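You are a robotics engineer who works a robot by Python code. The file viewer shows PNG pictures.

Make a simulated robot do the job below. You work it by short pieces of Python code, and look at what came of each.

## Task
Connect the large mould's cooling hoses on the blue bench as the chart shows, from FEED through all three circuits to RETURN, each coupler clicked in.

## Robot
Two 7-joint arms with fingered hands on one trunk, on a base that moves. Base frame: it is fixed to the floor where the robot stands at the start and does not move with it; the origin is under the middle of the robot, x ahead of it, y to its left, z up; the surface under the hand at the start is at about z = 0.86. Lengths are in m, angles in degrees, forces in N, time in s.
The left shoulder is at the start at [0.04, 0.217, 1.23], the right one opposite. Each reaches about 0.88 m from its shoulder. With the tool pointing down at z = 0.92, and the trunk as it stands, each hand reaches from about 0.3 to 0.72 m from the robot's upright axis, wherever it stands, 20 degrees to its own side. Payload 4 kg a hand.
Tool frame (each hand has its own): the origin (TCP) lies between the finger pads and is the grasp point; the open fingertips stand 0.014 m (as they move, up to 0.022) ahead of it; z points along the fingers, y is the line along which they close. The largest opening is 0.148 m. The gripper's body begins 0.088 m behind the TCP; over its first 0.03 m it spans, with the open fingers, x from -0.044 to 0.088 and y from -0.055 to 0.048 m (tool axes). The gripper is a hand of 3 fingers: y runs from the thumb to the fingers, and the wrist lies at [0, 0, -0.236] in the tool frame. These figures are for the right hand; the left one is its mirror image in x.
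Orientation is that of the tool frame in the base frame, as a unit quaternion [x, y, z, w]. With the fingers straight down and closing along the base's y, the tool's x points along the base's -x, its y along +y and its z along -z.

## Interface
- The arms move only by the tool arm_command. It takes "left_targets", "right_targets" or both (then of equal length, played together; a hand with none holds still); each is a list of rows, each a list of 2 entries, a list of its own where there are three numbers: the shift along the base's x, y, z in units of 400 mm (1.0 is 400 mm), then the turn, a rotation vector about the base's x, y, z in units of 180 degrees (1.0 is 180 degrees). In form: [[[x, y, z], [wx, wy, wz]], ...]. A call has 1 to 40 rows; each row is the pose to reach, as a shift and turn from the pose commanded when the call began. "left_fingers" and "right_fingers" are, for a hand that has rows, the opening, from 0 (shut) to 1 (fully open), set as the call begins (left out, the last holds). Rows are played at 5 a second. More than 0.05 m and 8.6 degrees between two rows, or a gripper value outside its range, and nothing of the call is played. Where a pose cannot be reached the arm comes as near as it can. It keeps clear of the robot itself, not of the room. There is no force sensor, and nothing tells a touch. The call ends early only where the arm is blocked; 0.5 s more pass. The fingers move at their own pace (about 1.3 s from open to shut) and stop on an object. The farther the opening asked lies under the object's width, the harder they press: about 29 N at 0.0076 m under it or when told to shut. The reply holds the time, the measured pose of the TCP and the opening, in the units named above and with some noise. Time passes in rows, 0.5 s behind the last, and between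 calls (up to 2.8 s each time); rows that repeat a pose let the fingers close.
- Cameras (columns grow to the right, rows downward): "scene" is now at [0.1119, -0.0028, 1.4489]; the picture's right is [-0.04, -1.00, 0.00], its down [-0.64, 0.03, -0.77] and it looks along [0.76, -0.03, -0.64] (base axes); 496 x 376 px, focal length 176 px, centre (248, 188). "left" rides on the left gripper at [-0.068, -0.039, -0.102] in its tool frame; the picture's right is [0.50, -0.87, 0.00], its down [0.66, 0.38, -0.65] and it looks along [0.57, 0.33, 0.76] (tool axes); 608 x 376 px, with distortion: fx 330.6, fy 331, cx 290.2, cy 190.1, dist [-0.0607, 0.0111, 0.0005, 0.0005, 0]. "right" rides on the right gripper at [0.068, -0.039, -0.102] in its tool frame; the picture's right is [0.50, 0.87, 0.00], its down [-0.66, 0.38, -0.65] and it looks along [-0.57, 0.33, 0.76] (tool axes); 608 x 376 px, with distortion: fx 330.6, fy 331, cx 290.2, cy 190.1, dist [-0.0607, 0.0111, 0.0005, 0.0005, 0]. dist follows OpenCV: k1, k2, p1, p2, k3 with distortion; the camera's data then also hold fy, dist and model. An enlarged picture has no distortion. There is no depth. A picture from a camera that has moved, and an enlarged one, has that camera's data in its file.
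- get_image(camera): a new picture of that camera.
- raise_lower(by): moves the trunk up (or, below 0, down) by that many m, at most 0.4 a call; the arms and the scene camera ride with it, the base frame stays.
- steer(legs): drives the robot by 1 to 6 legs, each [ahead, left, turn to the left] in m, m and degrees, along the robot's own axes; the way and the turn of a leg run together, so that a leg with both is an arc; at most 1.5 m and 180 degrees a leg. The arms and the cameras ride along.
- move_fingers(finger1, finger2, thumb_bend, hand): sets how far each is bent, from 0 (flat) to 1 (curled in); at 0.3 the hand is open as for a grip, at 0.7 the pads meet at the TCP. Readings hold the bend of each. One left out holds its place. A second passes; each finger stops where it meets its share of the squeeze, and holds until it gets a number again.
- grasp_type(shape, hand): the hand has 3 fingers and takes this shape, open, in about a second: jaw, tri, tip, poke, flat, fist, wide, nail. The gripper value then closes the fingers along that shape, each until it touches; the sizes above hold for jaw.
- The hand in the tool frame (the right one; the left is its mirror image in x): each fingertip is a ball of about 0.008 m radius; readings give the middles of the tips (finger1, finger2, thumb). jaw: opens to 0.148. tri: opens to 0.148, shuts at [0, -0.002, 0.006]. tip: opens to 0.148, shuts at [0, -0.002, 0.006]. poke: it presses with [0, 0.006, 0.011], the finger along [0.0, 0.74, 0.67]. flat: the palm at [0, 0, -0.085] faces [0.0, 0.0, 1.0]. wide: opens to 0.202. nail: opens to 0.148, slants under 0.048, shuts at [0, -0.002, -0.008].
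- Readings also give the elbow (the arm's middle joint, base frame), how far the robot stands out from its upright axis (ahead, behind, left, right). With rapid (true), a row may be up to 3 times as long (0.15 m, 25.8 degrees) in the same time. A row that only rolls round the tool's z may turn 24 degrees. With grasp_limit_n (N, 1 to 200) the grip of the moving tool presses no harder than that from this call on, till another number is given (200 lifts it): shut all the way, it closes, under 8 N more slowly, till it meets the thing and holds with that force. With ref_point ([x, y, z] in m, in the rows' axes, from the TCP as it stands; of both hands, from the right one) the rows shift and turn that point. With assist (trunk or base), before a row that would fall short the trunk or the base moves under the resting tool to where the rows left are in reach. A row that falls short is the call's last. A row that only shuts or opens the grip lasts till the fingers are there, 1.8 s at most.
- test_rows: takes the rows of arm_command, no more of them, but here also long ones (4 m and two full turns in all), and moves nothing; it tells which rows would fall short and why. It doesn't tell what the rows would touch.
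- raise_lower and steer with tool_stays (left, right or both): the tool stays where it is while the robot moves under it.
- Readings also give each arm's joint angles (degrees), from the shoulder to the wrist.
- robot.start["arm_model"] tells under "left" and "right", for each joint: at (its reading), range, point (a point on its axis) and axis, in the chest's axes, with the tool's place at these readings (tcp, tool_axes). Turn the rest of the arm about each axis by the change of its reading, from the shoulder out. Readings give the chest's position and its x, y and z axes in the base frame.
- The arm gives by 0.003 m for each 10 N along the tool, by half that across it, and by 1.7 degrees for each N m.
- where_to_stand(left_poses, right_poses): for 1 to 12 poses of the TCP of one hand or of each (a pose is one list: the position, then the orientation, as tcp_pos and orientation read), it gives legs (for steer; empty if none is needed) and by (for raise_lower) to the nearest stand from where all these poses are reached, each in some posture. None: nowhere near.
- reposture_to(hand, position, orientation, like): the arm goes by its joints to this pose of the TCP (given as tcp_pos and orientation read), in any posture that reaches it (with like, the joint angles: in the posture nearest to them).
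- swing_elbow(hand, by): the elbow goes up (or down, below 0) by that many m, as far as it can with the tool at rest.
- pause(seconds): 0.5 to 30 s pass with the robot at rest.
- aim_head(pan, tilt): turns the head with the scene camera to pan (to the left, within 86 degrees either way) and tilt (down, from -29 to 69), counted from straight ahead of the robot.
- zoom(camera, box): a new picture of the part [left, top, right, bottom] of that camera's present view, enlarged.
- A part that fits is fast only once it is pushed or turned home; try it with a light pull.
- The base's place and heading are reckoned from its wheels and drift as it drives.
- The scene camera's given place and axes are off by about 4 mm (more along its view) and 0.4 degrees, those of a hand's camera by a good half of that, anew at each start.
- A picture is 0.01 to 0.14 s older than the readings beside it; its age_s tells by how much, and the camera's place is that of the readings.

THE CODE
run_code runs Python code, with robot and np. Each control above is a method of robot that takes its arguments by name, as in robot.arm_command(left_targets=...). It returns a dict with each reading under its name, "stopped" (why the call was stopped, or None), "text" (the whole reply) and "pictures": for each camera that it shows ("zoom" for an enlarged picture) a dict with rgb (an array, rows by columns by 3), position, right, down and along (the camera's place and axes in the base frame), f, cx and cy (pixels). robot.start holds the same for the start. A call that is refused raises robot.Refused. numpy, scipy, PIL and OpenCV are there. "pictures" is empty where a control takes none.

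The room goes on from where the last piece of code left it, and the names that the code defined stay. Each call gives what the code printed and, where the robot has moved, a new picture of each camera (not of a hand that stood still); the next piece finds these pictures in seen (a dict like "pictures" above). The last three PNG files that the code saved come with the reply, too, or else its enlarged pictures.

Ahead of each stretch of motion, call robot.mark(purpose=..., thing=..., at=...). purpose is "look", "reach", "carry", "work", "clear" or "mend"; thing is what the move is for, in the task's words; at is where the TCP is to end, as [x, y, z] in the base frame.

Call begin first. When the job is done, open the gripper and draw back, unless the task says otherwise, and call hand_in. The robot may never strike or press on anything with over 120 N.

Request:
begin()

```text
The code runs in /workdir/runs/start0.
time_s: 0.0
left_tcp_pos: [0.3954, 0.222, 1.218]
left_orientation: [-0.001, 1.0, -0.001, -0.001]
left_gripper_width: 0.148
left_shape: jaw
left_bend: [0.3, 0.3, 0.3]
left_fingertips: [[-0.0708, 0.0412, 0.0063], [0.0705, 0.0404, 0.0055], [-0.0005, -0.0812, 0.0055]]
left_joint angles: [119.7, 46.5, -85.4, 111.9, -110.0, 133.7, -69.0]
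left_elbow: [0.2751, 0.4617, 1.365]
right_tcp_pos: [0.3571, -0.1368, 1.2387]
right_orientation: [0.0, 1.0, 0.0, 0.0]
right_gripper_width: 0.1481
right_shape: jaw
right_bend: [0.3, 0.3, 0.3]
right_fingertips: [[0.0707, 0.0409, 0.0056], [-0.0708, 0.0409, 0.0061], [-0.0001, -0.0821, 0.0055]]
right_joint angles: [114.8, 33.7, -71.5, 114.4, -109.8, 139.3, 126.3]
right_elbow: [0.3259, -0.396, 1.372]
trunk travel left (down, up): [-0.4, 0.106]
robot x, y, heading: [0.0001, -0.0014, 0.2]
stands out: [0.49, 0.276, 0.528, 0.466]
chest position: [0.005, 0.0011, 1.2294]
chest axes: [[1.0, 0.0, -0.0041], [0.0, 1.0, -0.0004], [0.0041, 0.0004, 1.0]]
head pan, tilt: [-2.3, 39.8]
at 0 s; pictures: scene, right, left
```

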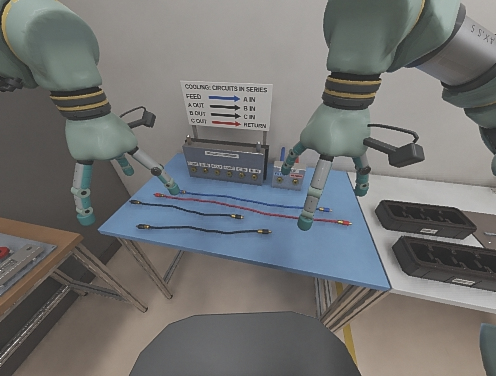

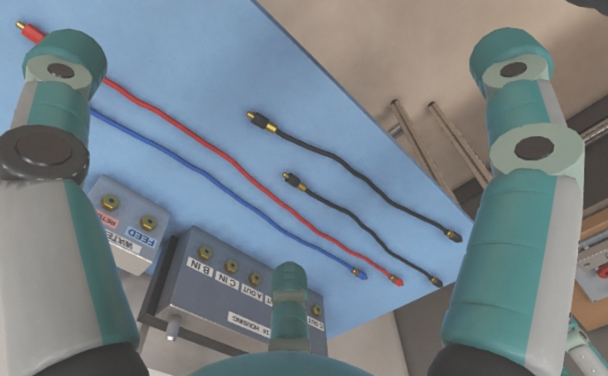

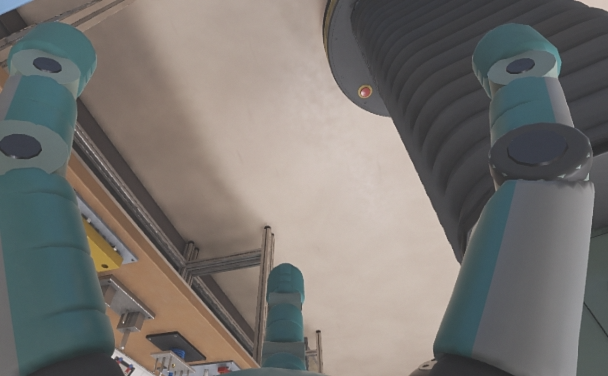

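```python
import numpy as np, cv2
from PIL import Image
print(robot.start.keys())
for k,v in robot.start.items():
    if k not in ('pictures','text'): print(k, v)
for c,p in robot.start['pictures'].items():
    print(c,{k:v for k,v in p.items() if k!='rgb'})
z=robot.zoom(camera='scene',box=[170,70,320,200])
Image.fromarray(z['pictures']['zoom']['rgb']).save('z1.png')
print({k:v for k,v in z['pictures']['zoom'].items() if k!='rgb'}, z['pictures']['zoom']['rgb'].shape)
z=robot.zoom(camera='scene',box=[180,135,270,195])
Image.fromarray(z['pictures']['zoom']['rgb']).save('z2.png')
z=robot.zoom(camera='scene',box=[100,130,400,300])
Image.fromarray(z['pictures']['zoom']['rgb']).save('z3.png')
```

```text
dict_keys(['stopped', 'text', 'time_s', 'left_tcp_pos', 'left_orientation', 'left_gripper_width', 'left_shape', 'left_bend', 'left_fingertips', 'left_joint angles', 'left_elbow', 'right_tcp_pos', 'right_orientation', 'right_gripper_width', 'right_shape', 'right_bend', 'right_fingertips', 'right_joint angles', 'right_elbow', 'trunk travel left (down, up)', 'robot x, y, heading', 'stands out', 'chest position', 'chest axes', 'head pan, tilt', 'pictures', 'arm_model'])
stopped None
time_s 0.0
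left_tcp_pos [0.3954, 0.222, 1.218]
left_orientation [-0.001, 1.0, -0.001, -0.001]
left_gripper_width 0.148
left_shape jaw
left_bend [0.3, 0.3, 0.3]
left_fingertips [[-0.0708, 0.0412, 0.0063], [0.0705, 0.0404, 0.0055], [-0.0005, -0.0812, 0.0055]]
left_joint angles [119.7, 46.5, -85.4, 111.9, -110.0, 133.7, -69.0]
left_elbow [0.2751, 0.4617, 1.365]
right_tcp_pos [0.3571, -0.1368, 1.2387]
right_orientation [0.0, 1.0, 0.0, 0.0]
right_gripper_width 0.1481
right_shape jaw
right_bend [0.3, 0.3, 0.3]
right_fingertips [[0.0707, 0.0409, 0.0056], [-0.0708, 0.0409, 0.0061], [-0.0001, -0.0821, 0.0055]]
right_joint angles [114.8, 33.7, -71.5, 114.4, -109.8, 139.3, 126.3]
right_elbow [0.3259, -0.396, 1.372]
trunk travel left (down, up) [-0.4, 0.106]
robot x, y, heading [0.0001, -0.0014, 0.2]
stands out [0.49, 0.276, 0.528, 0.466]
chest position [0.005, 0.0011, 1.2294]
chest axes [[1.0, 0.0, -0.0041], [0.0, 1.0, -0.0004], [0.0041, 0.0004, 1.0]]
head pan, tilt [-2.3, 39.8]
arm_model {'left': {'at': [119.67, 46.51, -85.41, 111.89, -109.99, 133.66, -69.0], 'range': [[-66.0, 170.0], [-23.0, 147.0], [-147.0, 147.0], [2.0, 144.0], [-164.0, 164.0], [-164.0, 164.0], [-172.0, 172.0]], 'point': [[0.035, 0.1459, 0.001], [0.035, 0.2161, 0.0011], [0.1004, 0.2956, 0.0387], [0.2706, 0.4604, 0.1394], [0.3224, 0.3923, 0.1778], [0.3833, 0.2209, 0.2289], [0.3837, 0.2209, 0.1739]], 'axis': [[0.0, -1.0, -0.0004], [-0.4985, -0.0003, 0.8669], [-0.5967, -0.7253, -0.3434], [0.5472, -0.0547, -0.8352], [-0.3222, 0.9072, -0.2705], [0.3054, 0.8094, 0.5016], [-0.0069, 0.0009, 1.0]], 'slides': [False, False, False, False, False, False, False], 'tcp': [0.3849, 0.2207, -0.0068], 'tool_axes': [[-1.0, -0.0018, -0.0069], [-0.0018, 1.0, -0.0009], [0.0069, -0.0009, -1.0]]}, 'right': {'at': [114.79, 33.74, -71.52, 114.38, -109.75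, 139.32, 126.35], 'range': [[-66.0, 170.0], [-23.0, 147.0], [-147.0, 147.0], [2.0, 144.0], [-164.0, 164.0], [-164.0, 164.0], [-172.0, 172.0]], 'point': [[0.035, -0.1469, 0.0009], [0.035, -0.217, 0.0009], [0.1175, -0.2779, 0.0394], [0.3205, -0.3962, 0.1446], [0.3455, -0.3174, 0.189], [0.3458, -0.1385, 0.2494], [0.3462, -0.1384, 0.1944]], 'axis': [[0.0, -1.0, -0.0004], [0.4231, 0.0003, -0.9061], [0.7535, -0.5556, 0.3516], [-0.5608, -0.2638, 0.7848], [0.0016, 0.9475, 0.3197], [-0.5099, 0.6982, -0.5024], [0.0061, 0.0012, -1.0]], 'slides': [False, False, False, False, False, False, False], 'tcp': [0.3473, -0.1382, 0.0137], 'tool_axes': [[-1.0, 0.0004, -0.0061], [0.0004, 1.0, 0.0012], [0.0061, 0.0012, -1.0]]}}
scene {'position': array([ 0.1119, -0.0028,  1.4489]), 'right': array([-3.950e-02, -9.992e-01,  5.000e-04]), 'down': array([-0.6433,  0.025 , -0.7652]), 'along': array([ 0.7646, -0.0306, -0.6438]), 'f': 176.4, 'cx': 248.0, 'cy': 188.0, 'age_s': 0.037}
right {'position': array([ 0.2898, -0.175 ,  1.3423]), 'right': array([-0.4999,  0.8661,  0.0018]), 'down': array([0.6578, 0.3784, 0.6512]), 'along': array([ 0.5633,  0.3268, -0.7589]), 'f': 330.6, 'cx': 290.2, 'cy': 190.1, 'fy': 331.0, 'dist': array([-0.0607,  0.0111,  0.0005,  0.0005,  0.    ]), 'model': 'radial', 'age_s': 0.039}
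left {'position': array([0.463 , 0.1818, 1.3194]), 'right': array([-0.4988, -0.8667,  0.002 ]), 'down': array([-0.6547,  0.3782,  0.6545]), 'along': array([-0.568 ,  0.325 , -0.7561]), 'f': 330.6, 'cx': 290.2, 'cy': 190.1, 'fy': 331.0, 'dist': array([-0.0607,  0.0111,  0.0005,  0.0005,  0.    ]), 'model': 'radial', 'age_s': 0.035}
{'position': array([ 0.1119, -0.0028,  1.4489]), 'right': array([-3.950e-02, -9.992e-01,  5.000e-04]), 'down': array([-0.6433,  0.025 , -0.7652]), 'along': array([ 0.7646, -0.0306, -0.6438]), 'f': 510.1, 'cx': 256.7, 'cy': 341.3, 'age_s': 0.037} (376, 496, 3)
at 0 s; pictures: z1.png, z2.png, z3.png
```

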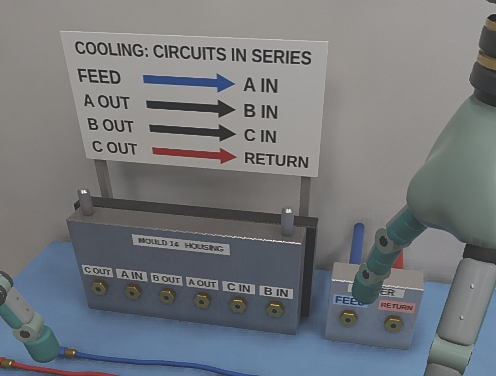

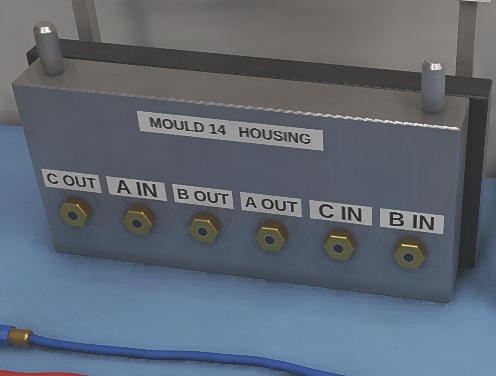

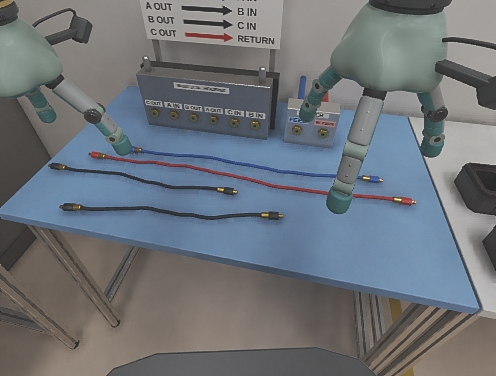

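```python
import pickle
def Z(cam,box,name=None,scale=2):
    z=robot.zoom(camera=cam,box=box)['pictures']['zoom']
    if name:
        im=Image.fromarray(z['rgb'])
        if scale!=1: im=im.resize((im.width*scale,im.height*scale),Image.LANCZOS)
        im.save(name)
    return z
a=Z('scene',[120,180,190,240],'a.png')
b=Z('scene',[215,195,285,248],'b.png')
c=Z('right',[230,90,330,200],'c.png')
for z in (a,b,c): print({k:v for k,v in z.items() if k!='rgb'}, z['rgb'].shape)
```

```text
{'position': array([ 0.1119, -0.0028,  1.4489]), 'right': array([-3.950e-02, -9.992e-01,  5.000e-04]), 'down': array([-0.6433,  0.025 , -0.7652]), 'along': array([ 0.7646, -0.0306, -0.6438]), 'f': 1105.2, 'cx': 830.8, 'cy': 50.1, 'age_s': 0.037} (376, 496, 3)
{'position': array([ 0.1119, -0.0028,  1.4489]), 'right': array([-3.950e-02, -9.992e-01,  5.000e-04]), 'down': array([-0.6433,  0.025 , -0.7652]), 'along': array([ 0.7646, -0.0306, -0.6438]), 'f': 1249.7, 'cx': 233.8, 'cy': -49.4, 'age_s': 0.037} (376, 496, 3)
{'position': array([ 0.2898, -0.175 ,  1.3423]), 'right': array([-0.4999,  0.8661,  0.0018]), 'down': array([0.6578, 0.3784, 0.6512]), 'along': array([ 0.5633,  0.3268, -0.7589]), 'f': 1127.0, 'cx': 339.0, 'cy': 343.7, 'age_s': 0.039} (378, 608, 3)
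at 0 s; pictures: a.png, b.png, c.png
```

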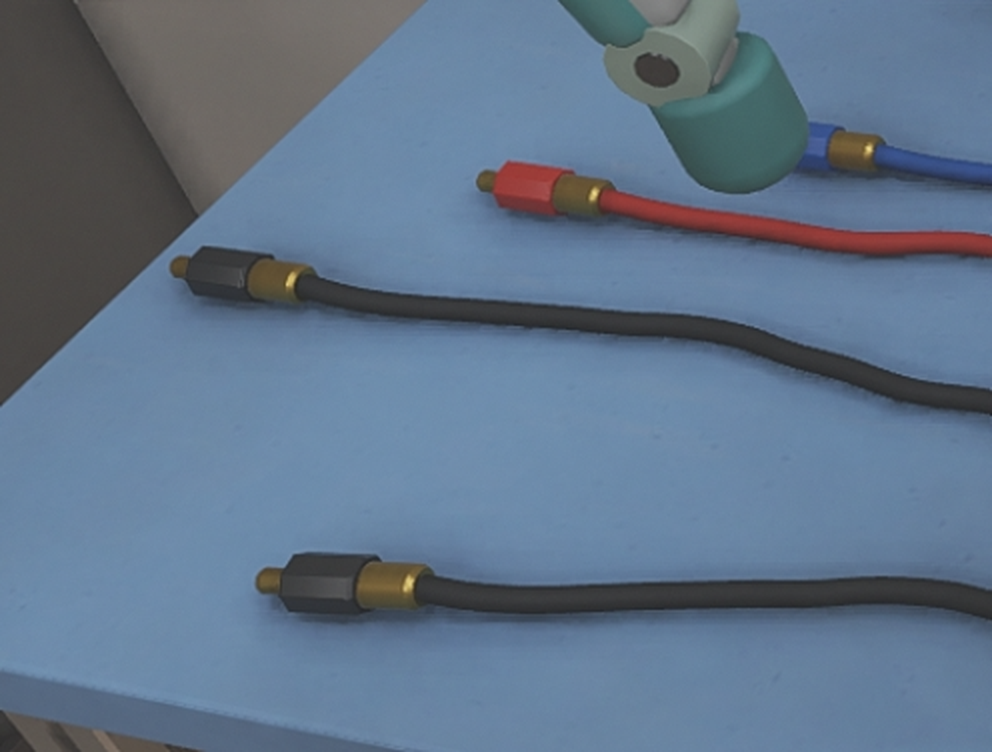

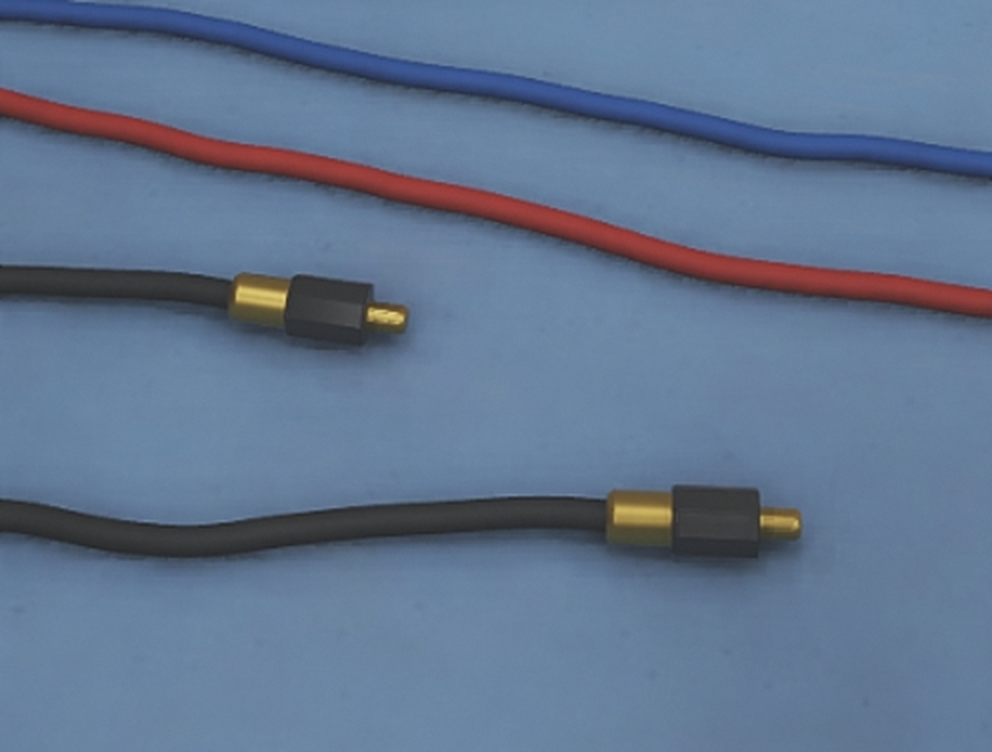

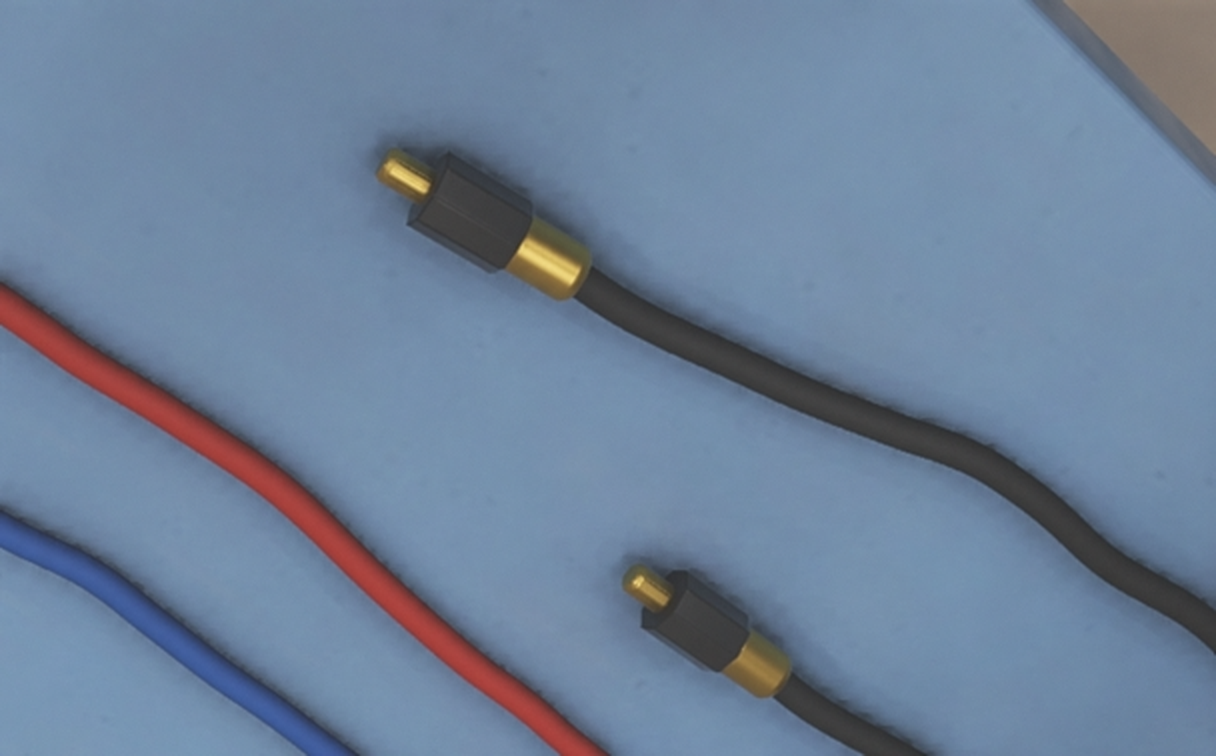

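```python
def ray(p,u,v):
    x=(u-p['cx'])/p['f']; y=(v-p['cy'])/p.get('fy',p['f'])
    if 'dist' in p and p['dist'] is not None:
        K=np.array([[p['f'],0,p['cx']],[0,p['fy'],p['cy']],[0,0,1.]])
        x,y=cv2.undistortPoints(np.array([[[u,v]]],float),K,np.array(p['dist'],float))[0,0]
    d=np.array(p['along'])+x*np.array(p['right'])+y*np.array(p['down'])
    return np.array(p['position'],float), d/np.linalg.norm(d)
def tri(rays):
    A=np.zeros((3,3));b=np.zeros(3)
    for o,d in rays:
        M=np.eye(3)-np.outer(d,d);A+=M;b+=M@o
    X=np.linalg.solve(A,b)
    return X,[float(np.linalg.norm(np.cross(X-o,d))) for o,d in rays]
def onz(p,u,v,z):
    o,d=ray(p,u,v); return o+d*(z-o[2])/d[2]
def proj(p,X):
    X=np.array(X,float)-p['position']
    x=X@p['right']/(X@p['along']); y=X@p['down']/(X@p['along'])
    if 'dist' in p and p['dist'] is not None:
        k1,k2,p1,p2,k3=p['dist'];r2=x*x+y*y;g=1+k1*r2+k2*r2*r2+k3*r2**3
        x,y=x*g+2*p1*x*y+p2*(r2+2*x*x), y*g+p1*(r2+2*y*y)+2*p2*x*y
    return np.array([p['cx']+p['f']*x,p['cy']+p.get('fy',p['f'])*y])
np.set_printoptions(precision=4,suppress=True,linewidth=150)
s1=Z('scene',[185,145,267,195],'a.png')
r1=Z('right',[180,225,340,345],'b.png')
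r2=Z('right',[80,170,190,260],'c.png')
print(tri([ray(b,802/2,523/2),ray(c,384/2,165/2)]))
print(tri([ray(b,408/2,318/2),ray(c,630/2,577/2)]))
print(tri([ray(b,608/2,516/2),ray(c,584/2,281/2)]))
```

```text
(array([ 0.5338, -0.1114,  0.8679]), [0.0041158926521303995, 0.004115892652130334])
(array([ 0.6096, -0.0037,  0.8702]), [0.0031416644884574014, 0.003141664488457206])
(array([ 0.5365, -0.0574,  0.8703]), [0.003961602377593149, 0.0039616023775930044])
at 0 s; pictures: a.png, b.png, c.png
```

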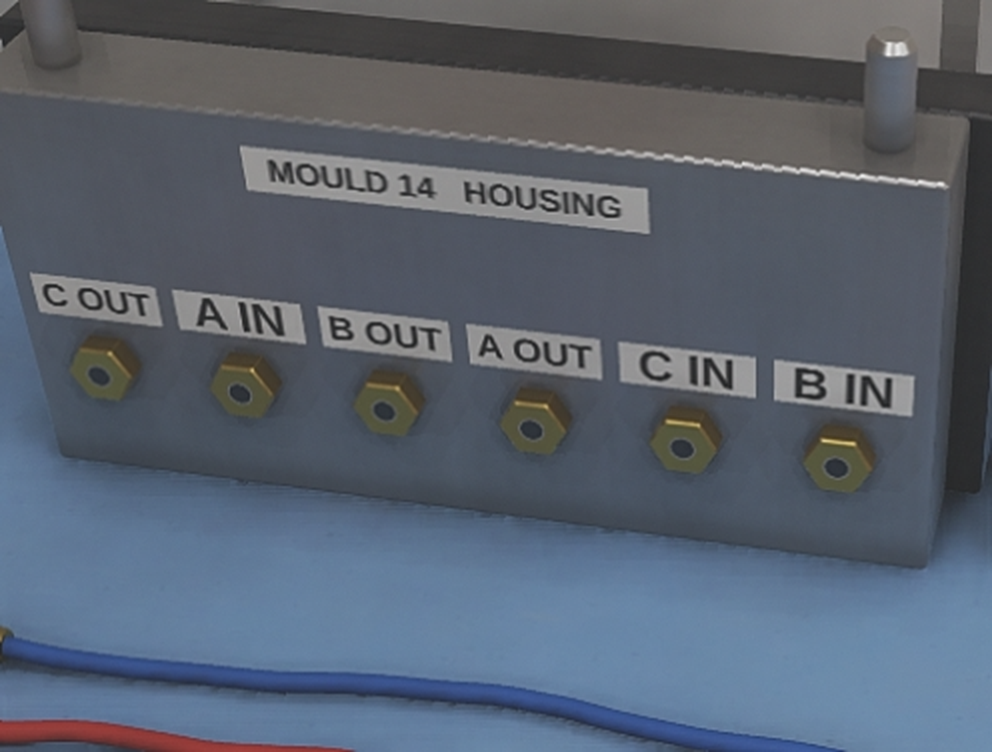

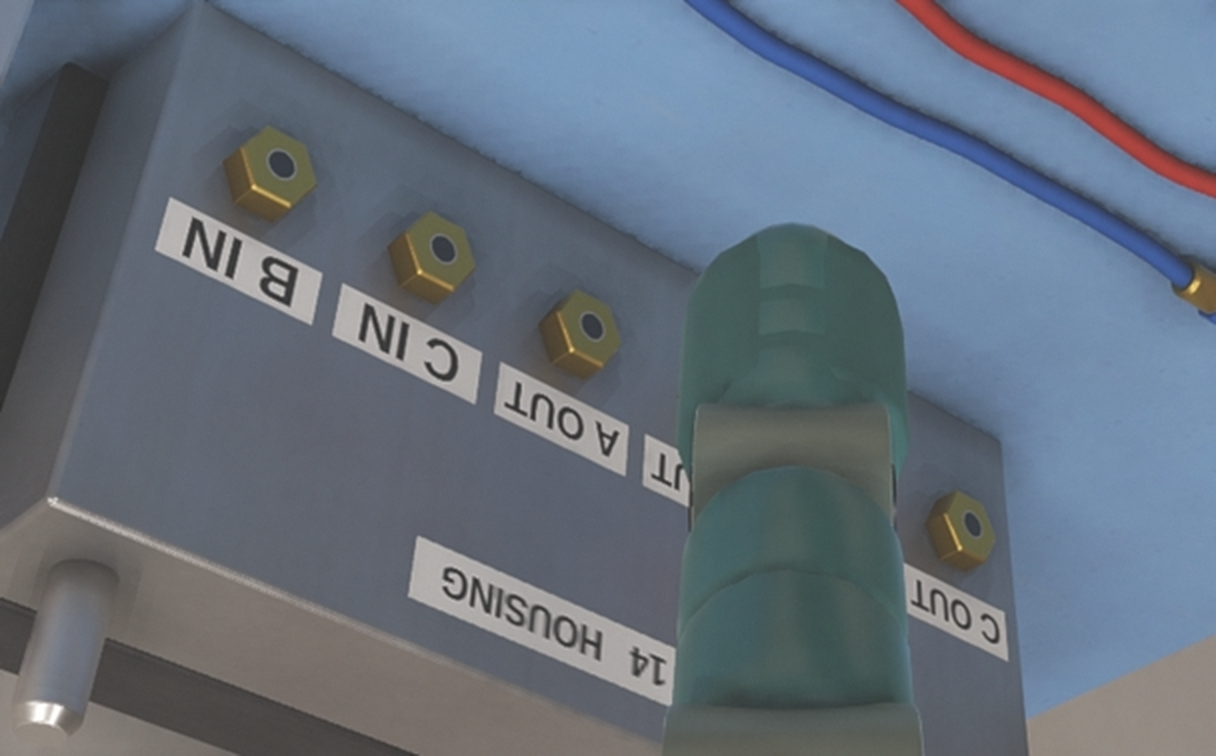

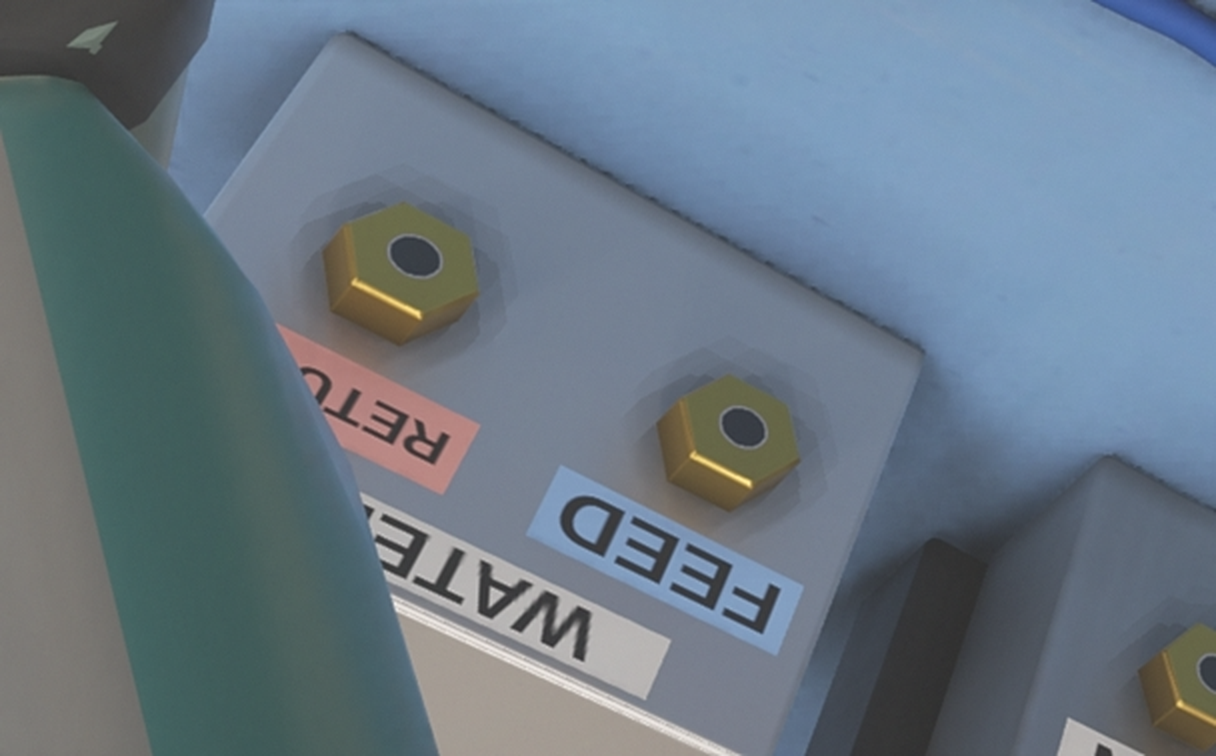

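```python
def R2(p,u,v): return ray(p,u/2,v/2)
sp={'COUT':(99,375),'AIN':(240,393),'BOUT':(384,411),'AOUT':(531,429),'CIN':(682,448),'BIN':(836,467)}
rp={'BIN':(282,164),'CIN':(443,249),'AOUT':(592,326),'COUT':(972,524)}
for k in rp: print(k,tri([R2(s1,*sp[k]),R2(r1,*rp[k])]))
print('corner BR',tri([R2(s1,925,567),R2(r2,1108,455)]))
print('corner BL',tri([R2(s1,62,455),R2(r1,1000,440)]))
print('corner TR',tri([R2(s1,946,185),R2(r1,52,501)]))
print('pin',tri([R2(s1,892,38),R2(r1,45,725)]))
s2=Z('scene',[262,150,322,195],'a.png')
s3=Z('scene',[300,195,360,240],'b.png')
r3=Z('right',[330,220,480,310],'c.png')
```

```text
BIN (array([ 0.8128, -0.0607,  0.9287]), [0.0024360826493805884, 0.002436082649380396])
CIN (array([0.8303, 0.002 , 0.9271]), [0.0023352146544033873, 0.002335214654403325])
AOUT (array([0.8471, 0.0653, 0.9261]), [0.001937700671379621, 0.001937700671379408])
COUT (array([0.8963, 0.2552, 0.924 ]), [0.0011626813985807444, 0.0011626813985804853])
corner BR (array([ 0.8144, -0.0999,  0.8739]), [0.002984404741661935, 0.002984404741661807])
corner BL (array([0.9172, 0.2876, 0.8663]), [0.0010668686405655753, 0.0010668686405656165])
corner TR (array([ 0.8117, -0.0989,  1.0575]), [0.0016962511085656037, 0.001696251108565434])
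pin (array([ 0.8425, -0.0798,  1.1006]), [0.0008398875547715989, 0.0008398875547715317])
at 0 s; pictures: a.png, b.png, c.png
```

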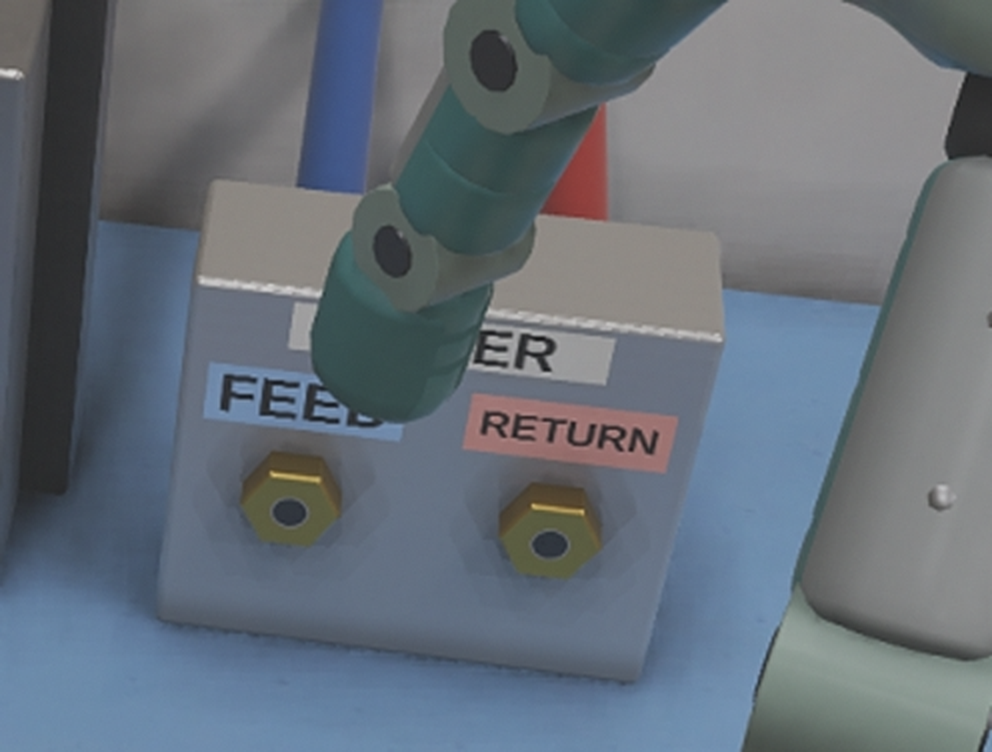

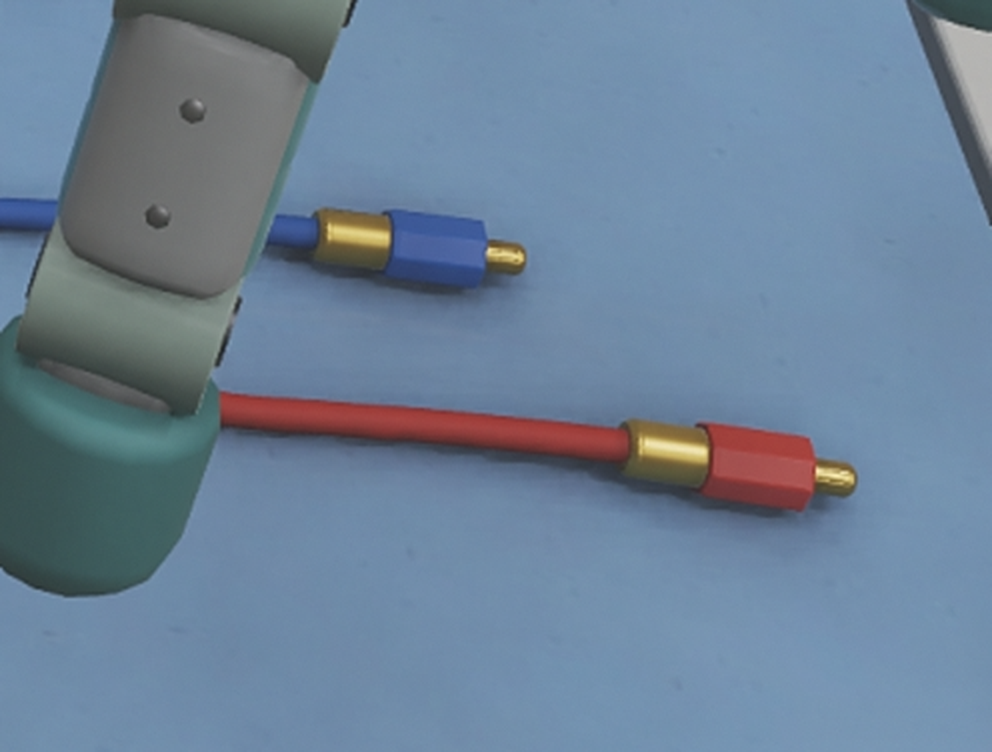

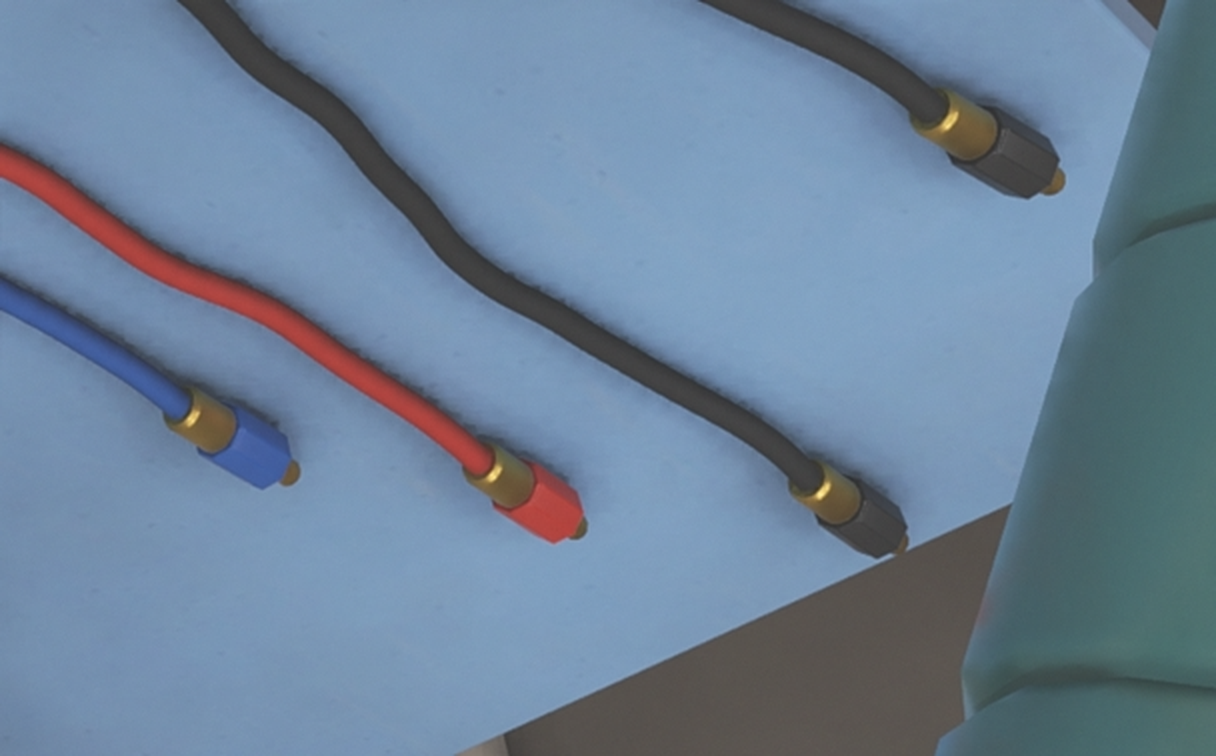

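```python
S0=robot.start['pictures']['scene']; RC0=robot.start['pictures']['right']
print('FEED',tri([R2(s2,289,512),R2(r2,743,428)]))
print('RET',tri([R2(s2,549,545),R2(r2,415,257)]))
print('man BL',tri([R2(s2,160,617),R2(r2,924,351)]))
print('man BR',tri([R2(s2,640,682),R2(r2,343,32)]))
for n,(u,v) in dict(FL=(98,231),FR=(390,289),BR=(349,172),BL=(178,154)).items(): print(n,onz(S0,u,v,0.86))
zc=0.869
ends={'k1L':(a,(257,581),(428,586)),'k2L':(a,(171,266),(312,285)),'redL':(a,(477,180),(610,200)),
'k1R':(b,(802,523),(608,516)),'k2R':(b,(408,318),(230,297)),'blueR':(s3,(526,258),(316,233)),'redR':(s3,(857,479),(624,447))}
for k,(p,t,r) in ends.items():
    T=onz(p,t[0]/2,t[1]/2,zc);Rr=onz(p,r[0]/2,r[1]/2,zc)
    print(k,T,Rr,np.linalg.norm(T-Rr),np.degrees(np.arctan2(*(T-Rr)[[1,0]])))
print('blueL',onz(r3,297/2,476/2,zc),onz(r3,180/2,405/2,zc))
print('redL',onz(r3,585/2,531/2,zc),onz(r3,480/2,460/2,zc))
h1=Z('scene',[270,90,430,235],'a.png')
h2=Z('scene',[55,100,195,230],'b.png')
h3=Z('right',[0,0,608,376],'c.png')
```

```text
FEED (array([ 0.7797, -0.1806,  0.9318]), [0.003363507845496318, 0.0033635078454962255])
RET (array([ 0.7593, -0.2513,  0.934 ]), [0.0038430143210828826, 0.0038430143210829862])
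man BL (array([ 0.7999, -0.1505,  0.8755]), [0.0029208901761275294, 0.002920890176127277])
man BR (array([ 0.7594, -0.2872,  0.8814]), [0.004455723812048396, 0.004455723812048252])
FL [0.5666 0.5821 0.86  ]
FR [ 0.3104 -0.4496  0.86  ]
BR [ 0.9329 -0.6234  0.86  ]
BL [1.1844 0.4255 0.86  ]
k1L [0.5768 0.4335 0.869 ] [0.5726 0.3774 0.869 ] 0.05621207493109202 85.72624731554937
k2L [0.7261 0.5304 0.869 ] [0.7138 0.4735 0.869 ] 0.05826015279300311 77.84249850798841
redL [0.7702 0.4339 0.869 ] [0.7565 0.3783 0.869 ] 0.05728187266846761 76.169697156702
k1R [ 0.5285 -0.1127  0.869 ] [ 0.533 -0.059  0.869] 0.053913780846177387 -94.73077874567316
k2R [ 0.6067 -0.0048  0.869 ] [0.6171 0.049  0.869 ] 0.054754942225513095 -100.91185272672554
blueR [ 0.632  -0.3961  0.869 ] [ 0.6432 -0.3429  0.869 ] 0.05435559595709848 -101.92042707043245
redR [ 0.5556 -0.4486  0.869 ] [ 0.5678 -0.3949  0.869 ] 0.0550468601362322 -102.79469731229129
blueL [0.7952 0.3379 0.869 ] [0.7837 0.2837 0.869 ]
redL [0.7731 0.4371 0.869 ] [0.7602 0.3819 0.869 ]
at 0 s; pictures: a.png, b.png, c.png
```

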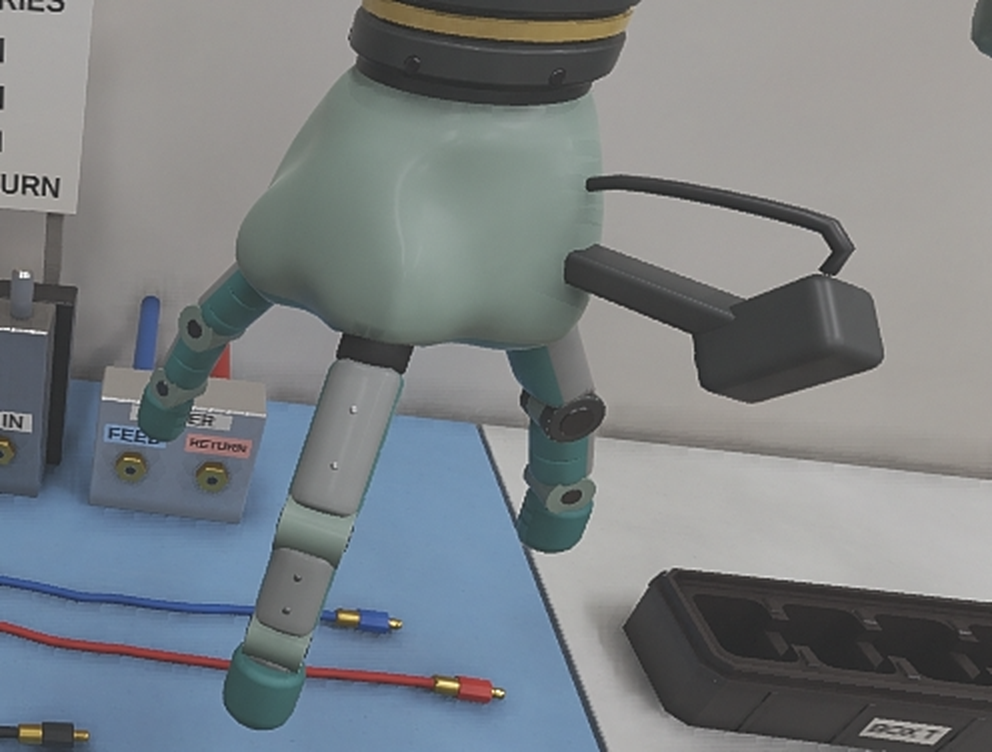

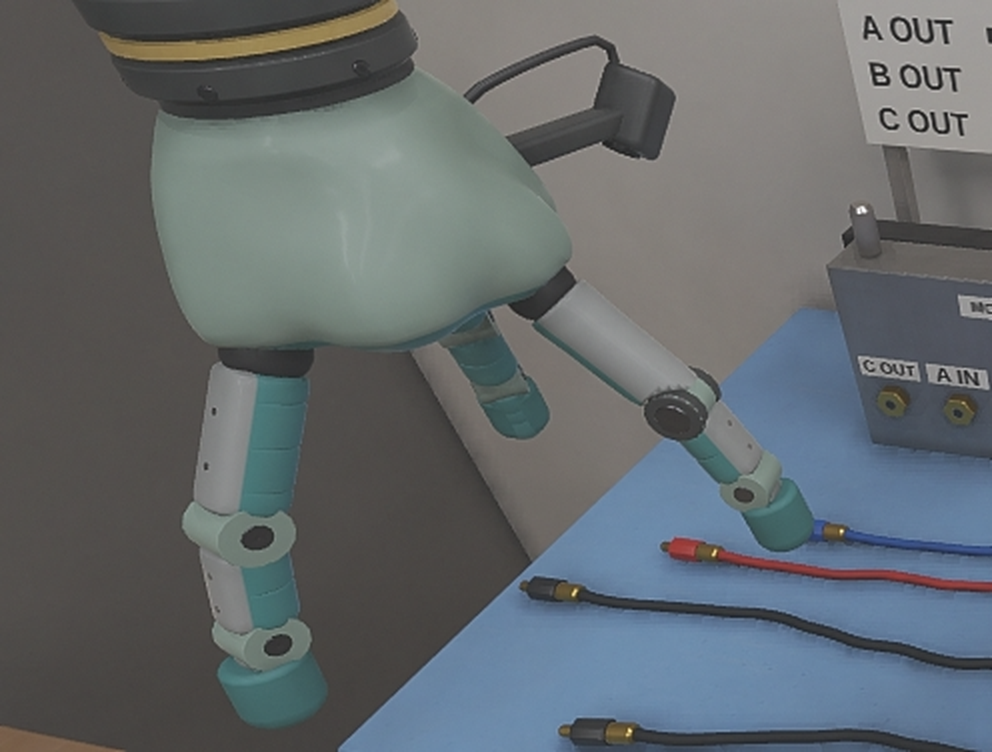

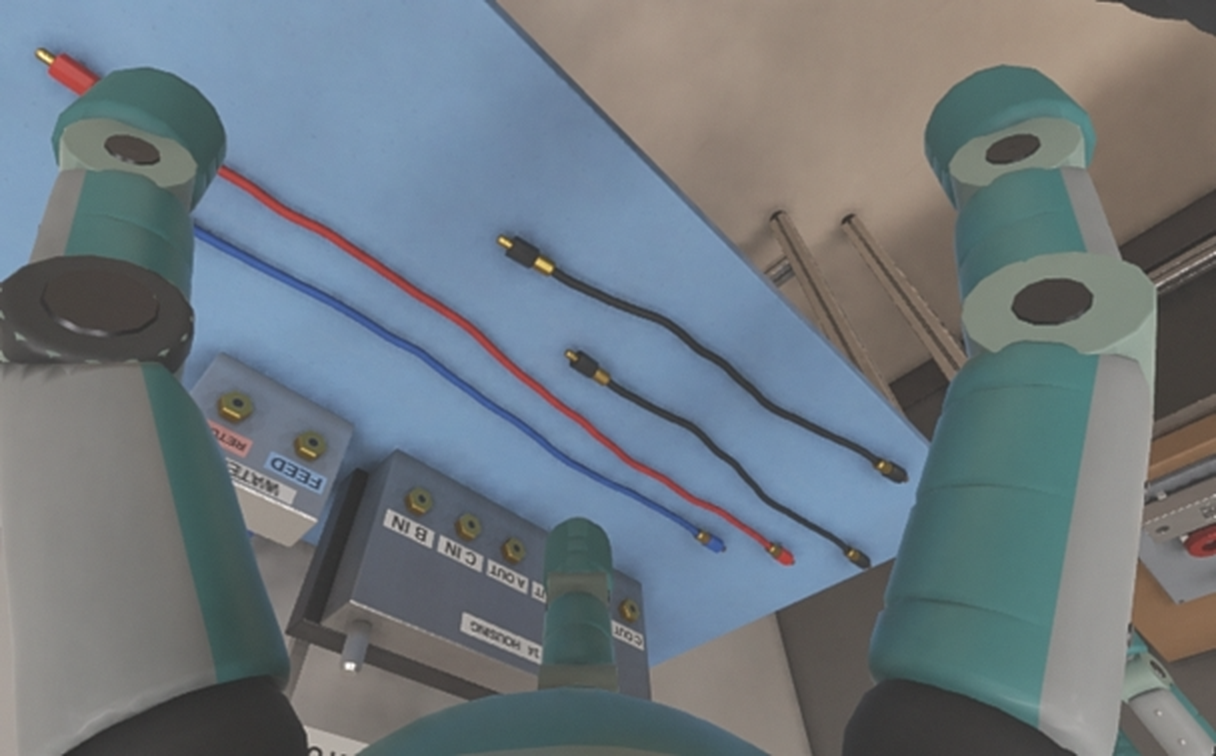

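```python
from scipy.spatial.transform import Rotation as Rot, Slerp
from scipy.optimize import least_squares
AM=robot.start['arm_model']
def fk(side,q,full=False):
    m=AM[side]; R=np.eye(3); t=np.zeros(3); pts=[]; axs=[]
    for i in range(7):
        ax=np.array(m['axis'][i]);ax=ax/np.linalg.norm(ax);p=np.array(m['point'][i])
        pts.append(R@p+t); axs.append(R@ax)
        Ri=Rot.from_rotvec(ax*np.radians(q[i]-m['at'][i])).as_matrix()
        t=R@(p-Ri@p)+t; R=R@Ri
    P=R@np.array(m['tcp'])+t; T=R@np.array(m['tool_axes']).T
    return (P,T,np.array(pts),np.array(axs)) if full else (P,T)
for s in ('left','right'):
    ax=np.array(AM[s]['axis']);print(s,[round(float(np.degrees(np.arccos(ax[i]@ax[i+1]))),1) for i in range(6)])
    print(fk(s,AM[s]['at']))
# bundle: correct the two cameras' poses with the bench's regularities
def corr(p,c):
    q=dict(p); R=Rot.from_rotvec(np.radians(c[3:6])).as_matrix()
    q['position']=np.array(p['position'])+c[:3]*1e-3
    for k in ('right','down','along'): q[k]=R@np.array(p[k])
    return q
obs=[]
names=['COUT','AIN','BOUT','AOUT','CIN','BIN']
for k in sp: obs.append((k,'s',s1,sp[k]))
for k in rp: obs.append((k,'r',r1,rp[k]))
obs+=[('FEED','s',s2,(289,512)),('FEED','r',r2,(743,428)),('RET','s',s2,(549,545)),('RET','r',r2,(415,257)),
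('k1Rt','s',b,(802,523)),('k1Rt','r',c,(384,165)),('k2Rt','s',b,(408,318)),('k2Rt','r',c,(630,577)),
('k1Lt','s',a,(262,581)),('k1Lt','r',r3,(1056,183)),('redLt','s',a,(483,181)),('redLt','r',r3,(580,529)),
('TR','s',s1,(946,185)),('TR','r',r1,(52,501)),('pin','s',s1,(892,38)),('pin','r',r1,(45,725))]
free=['k1Rt','k2Rt','k1Lt','redLt','TR','pin']
def unpack(x):
    f0,l0,zp,yaw,dl,lf,lr,zc_=x[12:20]
    n=np.array([np.cos(yaw),np.sin(yaw),0]);l=np.array([-np.sin(yaw),np.cos(yaw),0]);P={}
    for i,k in enumerate(names): P[k]=n*f0+l*(l0-i*dl)+[0,0,zp]
    P['FEED']=n*x[20]+l*lf+[0,0,zp];P['RET']=n*x[20]+l*lr+[0,0,zp]
    for i,k in enumerate(free): P[k]=x[21+3*i:24+3*i]
    return P
def res(x):
    P=unpack(x);r=[]
    for k,cn,p,uv in obs:
        q=corr(p,x[:6] if cn=='s' else x[6:12]); r+=list((proj(q,P[k])-np.array(uv)/2)/(1.0 if k not in free else 2.0))
    r+=list(x[:3]/4)+list(x[3:6]/0.4)+list(x[6:9]/2.3)+list(x[9:12]/0.22)
    r+=[(P[k][2]-x[19])/0.0005 for k in free[:4]]+[(x[19]-0.869)/0.004]
    return np.array(r)
x0=np.r_[np.zeros(12),0.8,0.468,0.925,np.radians(-14.5),0.065,0.018,-0.056,0.869,0.8,0.53,-0.11,0.869,0.6,0,0.869,0.57,0.43,0.869,0.77,0.43,0.869,0.81,-0.1,1.057,0.84,-0.08,1.1]
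sol=least_squares(res,x0,x_scale='jac');x=sol.x
print(x[:12],x[12:21],np.degrees(x[15]),np.abs(sol.fun).max(),np.sqrt((sol.fun**2).mean()))
for k,v in unpack(x).items(): print(k,v)
```

```text
left [90.0, 90.0, 90.0, 90.0, 60.0, 60.0]
(array([ 0.3849,  0.2207, -0.0068]), array([[-1.    , -0.0018,  0.0069],
       [-0.0018,  1.    , -0.0009],
       [-0.0069, -0.0009, -1.    ]]))
right [90.0, 90.0, 90.0, 90.0, 60.0, 60.0]
(array([ 0.3473, -0.1382,  0.0137]), array([[-1.    ,  0.0004,  0.0061],
       [ 0.0004,  1.    ,  0.0012],
       [-0.0061,  0.0012, -1.    ]]))
[ 4.3995  1.8075 -0.6858 -0.1297 -0.1275  0.3538 -1.4546 -0.5976  0.5842  0.0658  0.0124 -0.05  ] [ 0.8216  0.4707  0.9169 -0.2377  0.0661  0.013  -0.0632  0.8679  0.8218] -13.620538488671137 1.0998679372794529 0.25704401473141947
COUT [0.9093 0.264  0.9169]
AIN [0.8938 0.1998 0.9169]
BOUT [0.8782 0.1356 0.9169]
AOUT [0.8627 0.0714 0.9169]
CIN [0.8471 0.0071 0.9169]
BIN [ 0.8315 -0.0571  0.9169]
FEED [ 0.8018 -0.1809  0.9169]
RET [ 0.7838 -0.2549  0.9169]
k1Rt [ 0.5365 -0.1097  0.8679]
k2Rt [ 0.6138 -0.0012  0.8679]
k1Lt [0.5803 0.4355 0.8679]
redLt [0.774  0.4369 0.8679]
TR [ 0.8363 -0.0961  1.046 ]
pin [ 0.8686 -0.0762  1.0904]
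at 0 s; pictures: none, as the robot has not moved
```

```python
q1=Z('right',[240,105,290,140],'a.png')
q2=Z('right',[10,10,60,45],'b.png')
q3=Z('scene',[252,222,276,240],'c.png')
for z in (q1,q2,q3): print({k:v for k,v in z.items() if k in('f','cx','cy')}, z['rgb'].shape)
```

```text
{'f': 3527.6, 'cx': 574.1, 'cy': 912.1} (378, 608, 3)
{'f': 3135.6, 'cx': 2850.4, 'cy': 1810.0} (378, 608, 3)
{'f': 2821.8, 'cx': -8.0, 'cy': -500.0} (376, 496, 3)
at 0 s; pictures: a.png, b.png, c.png
```

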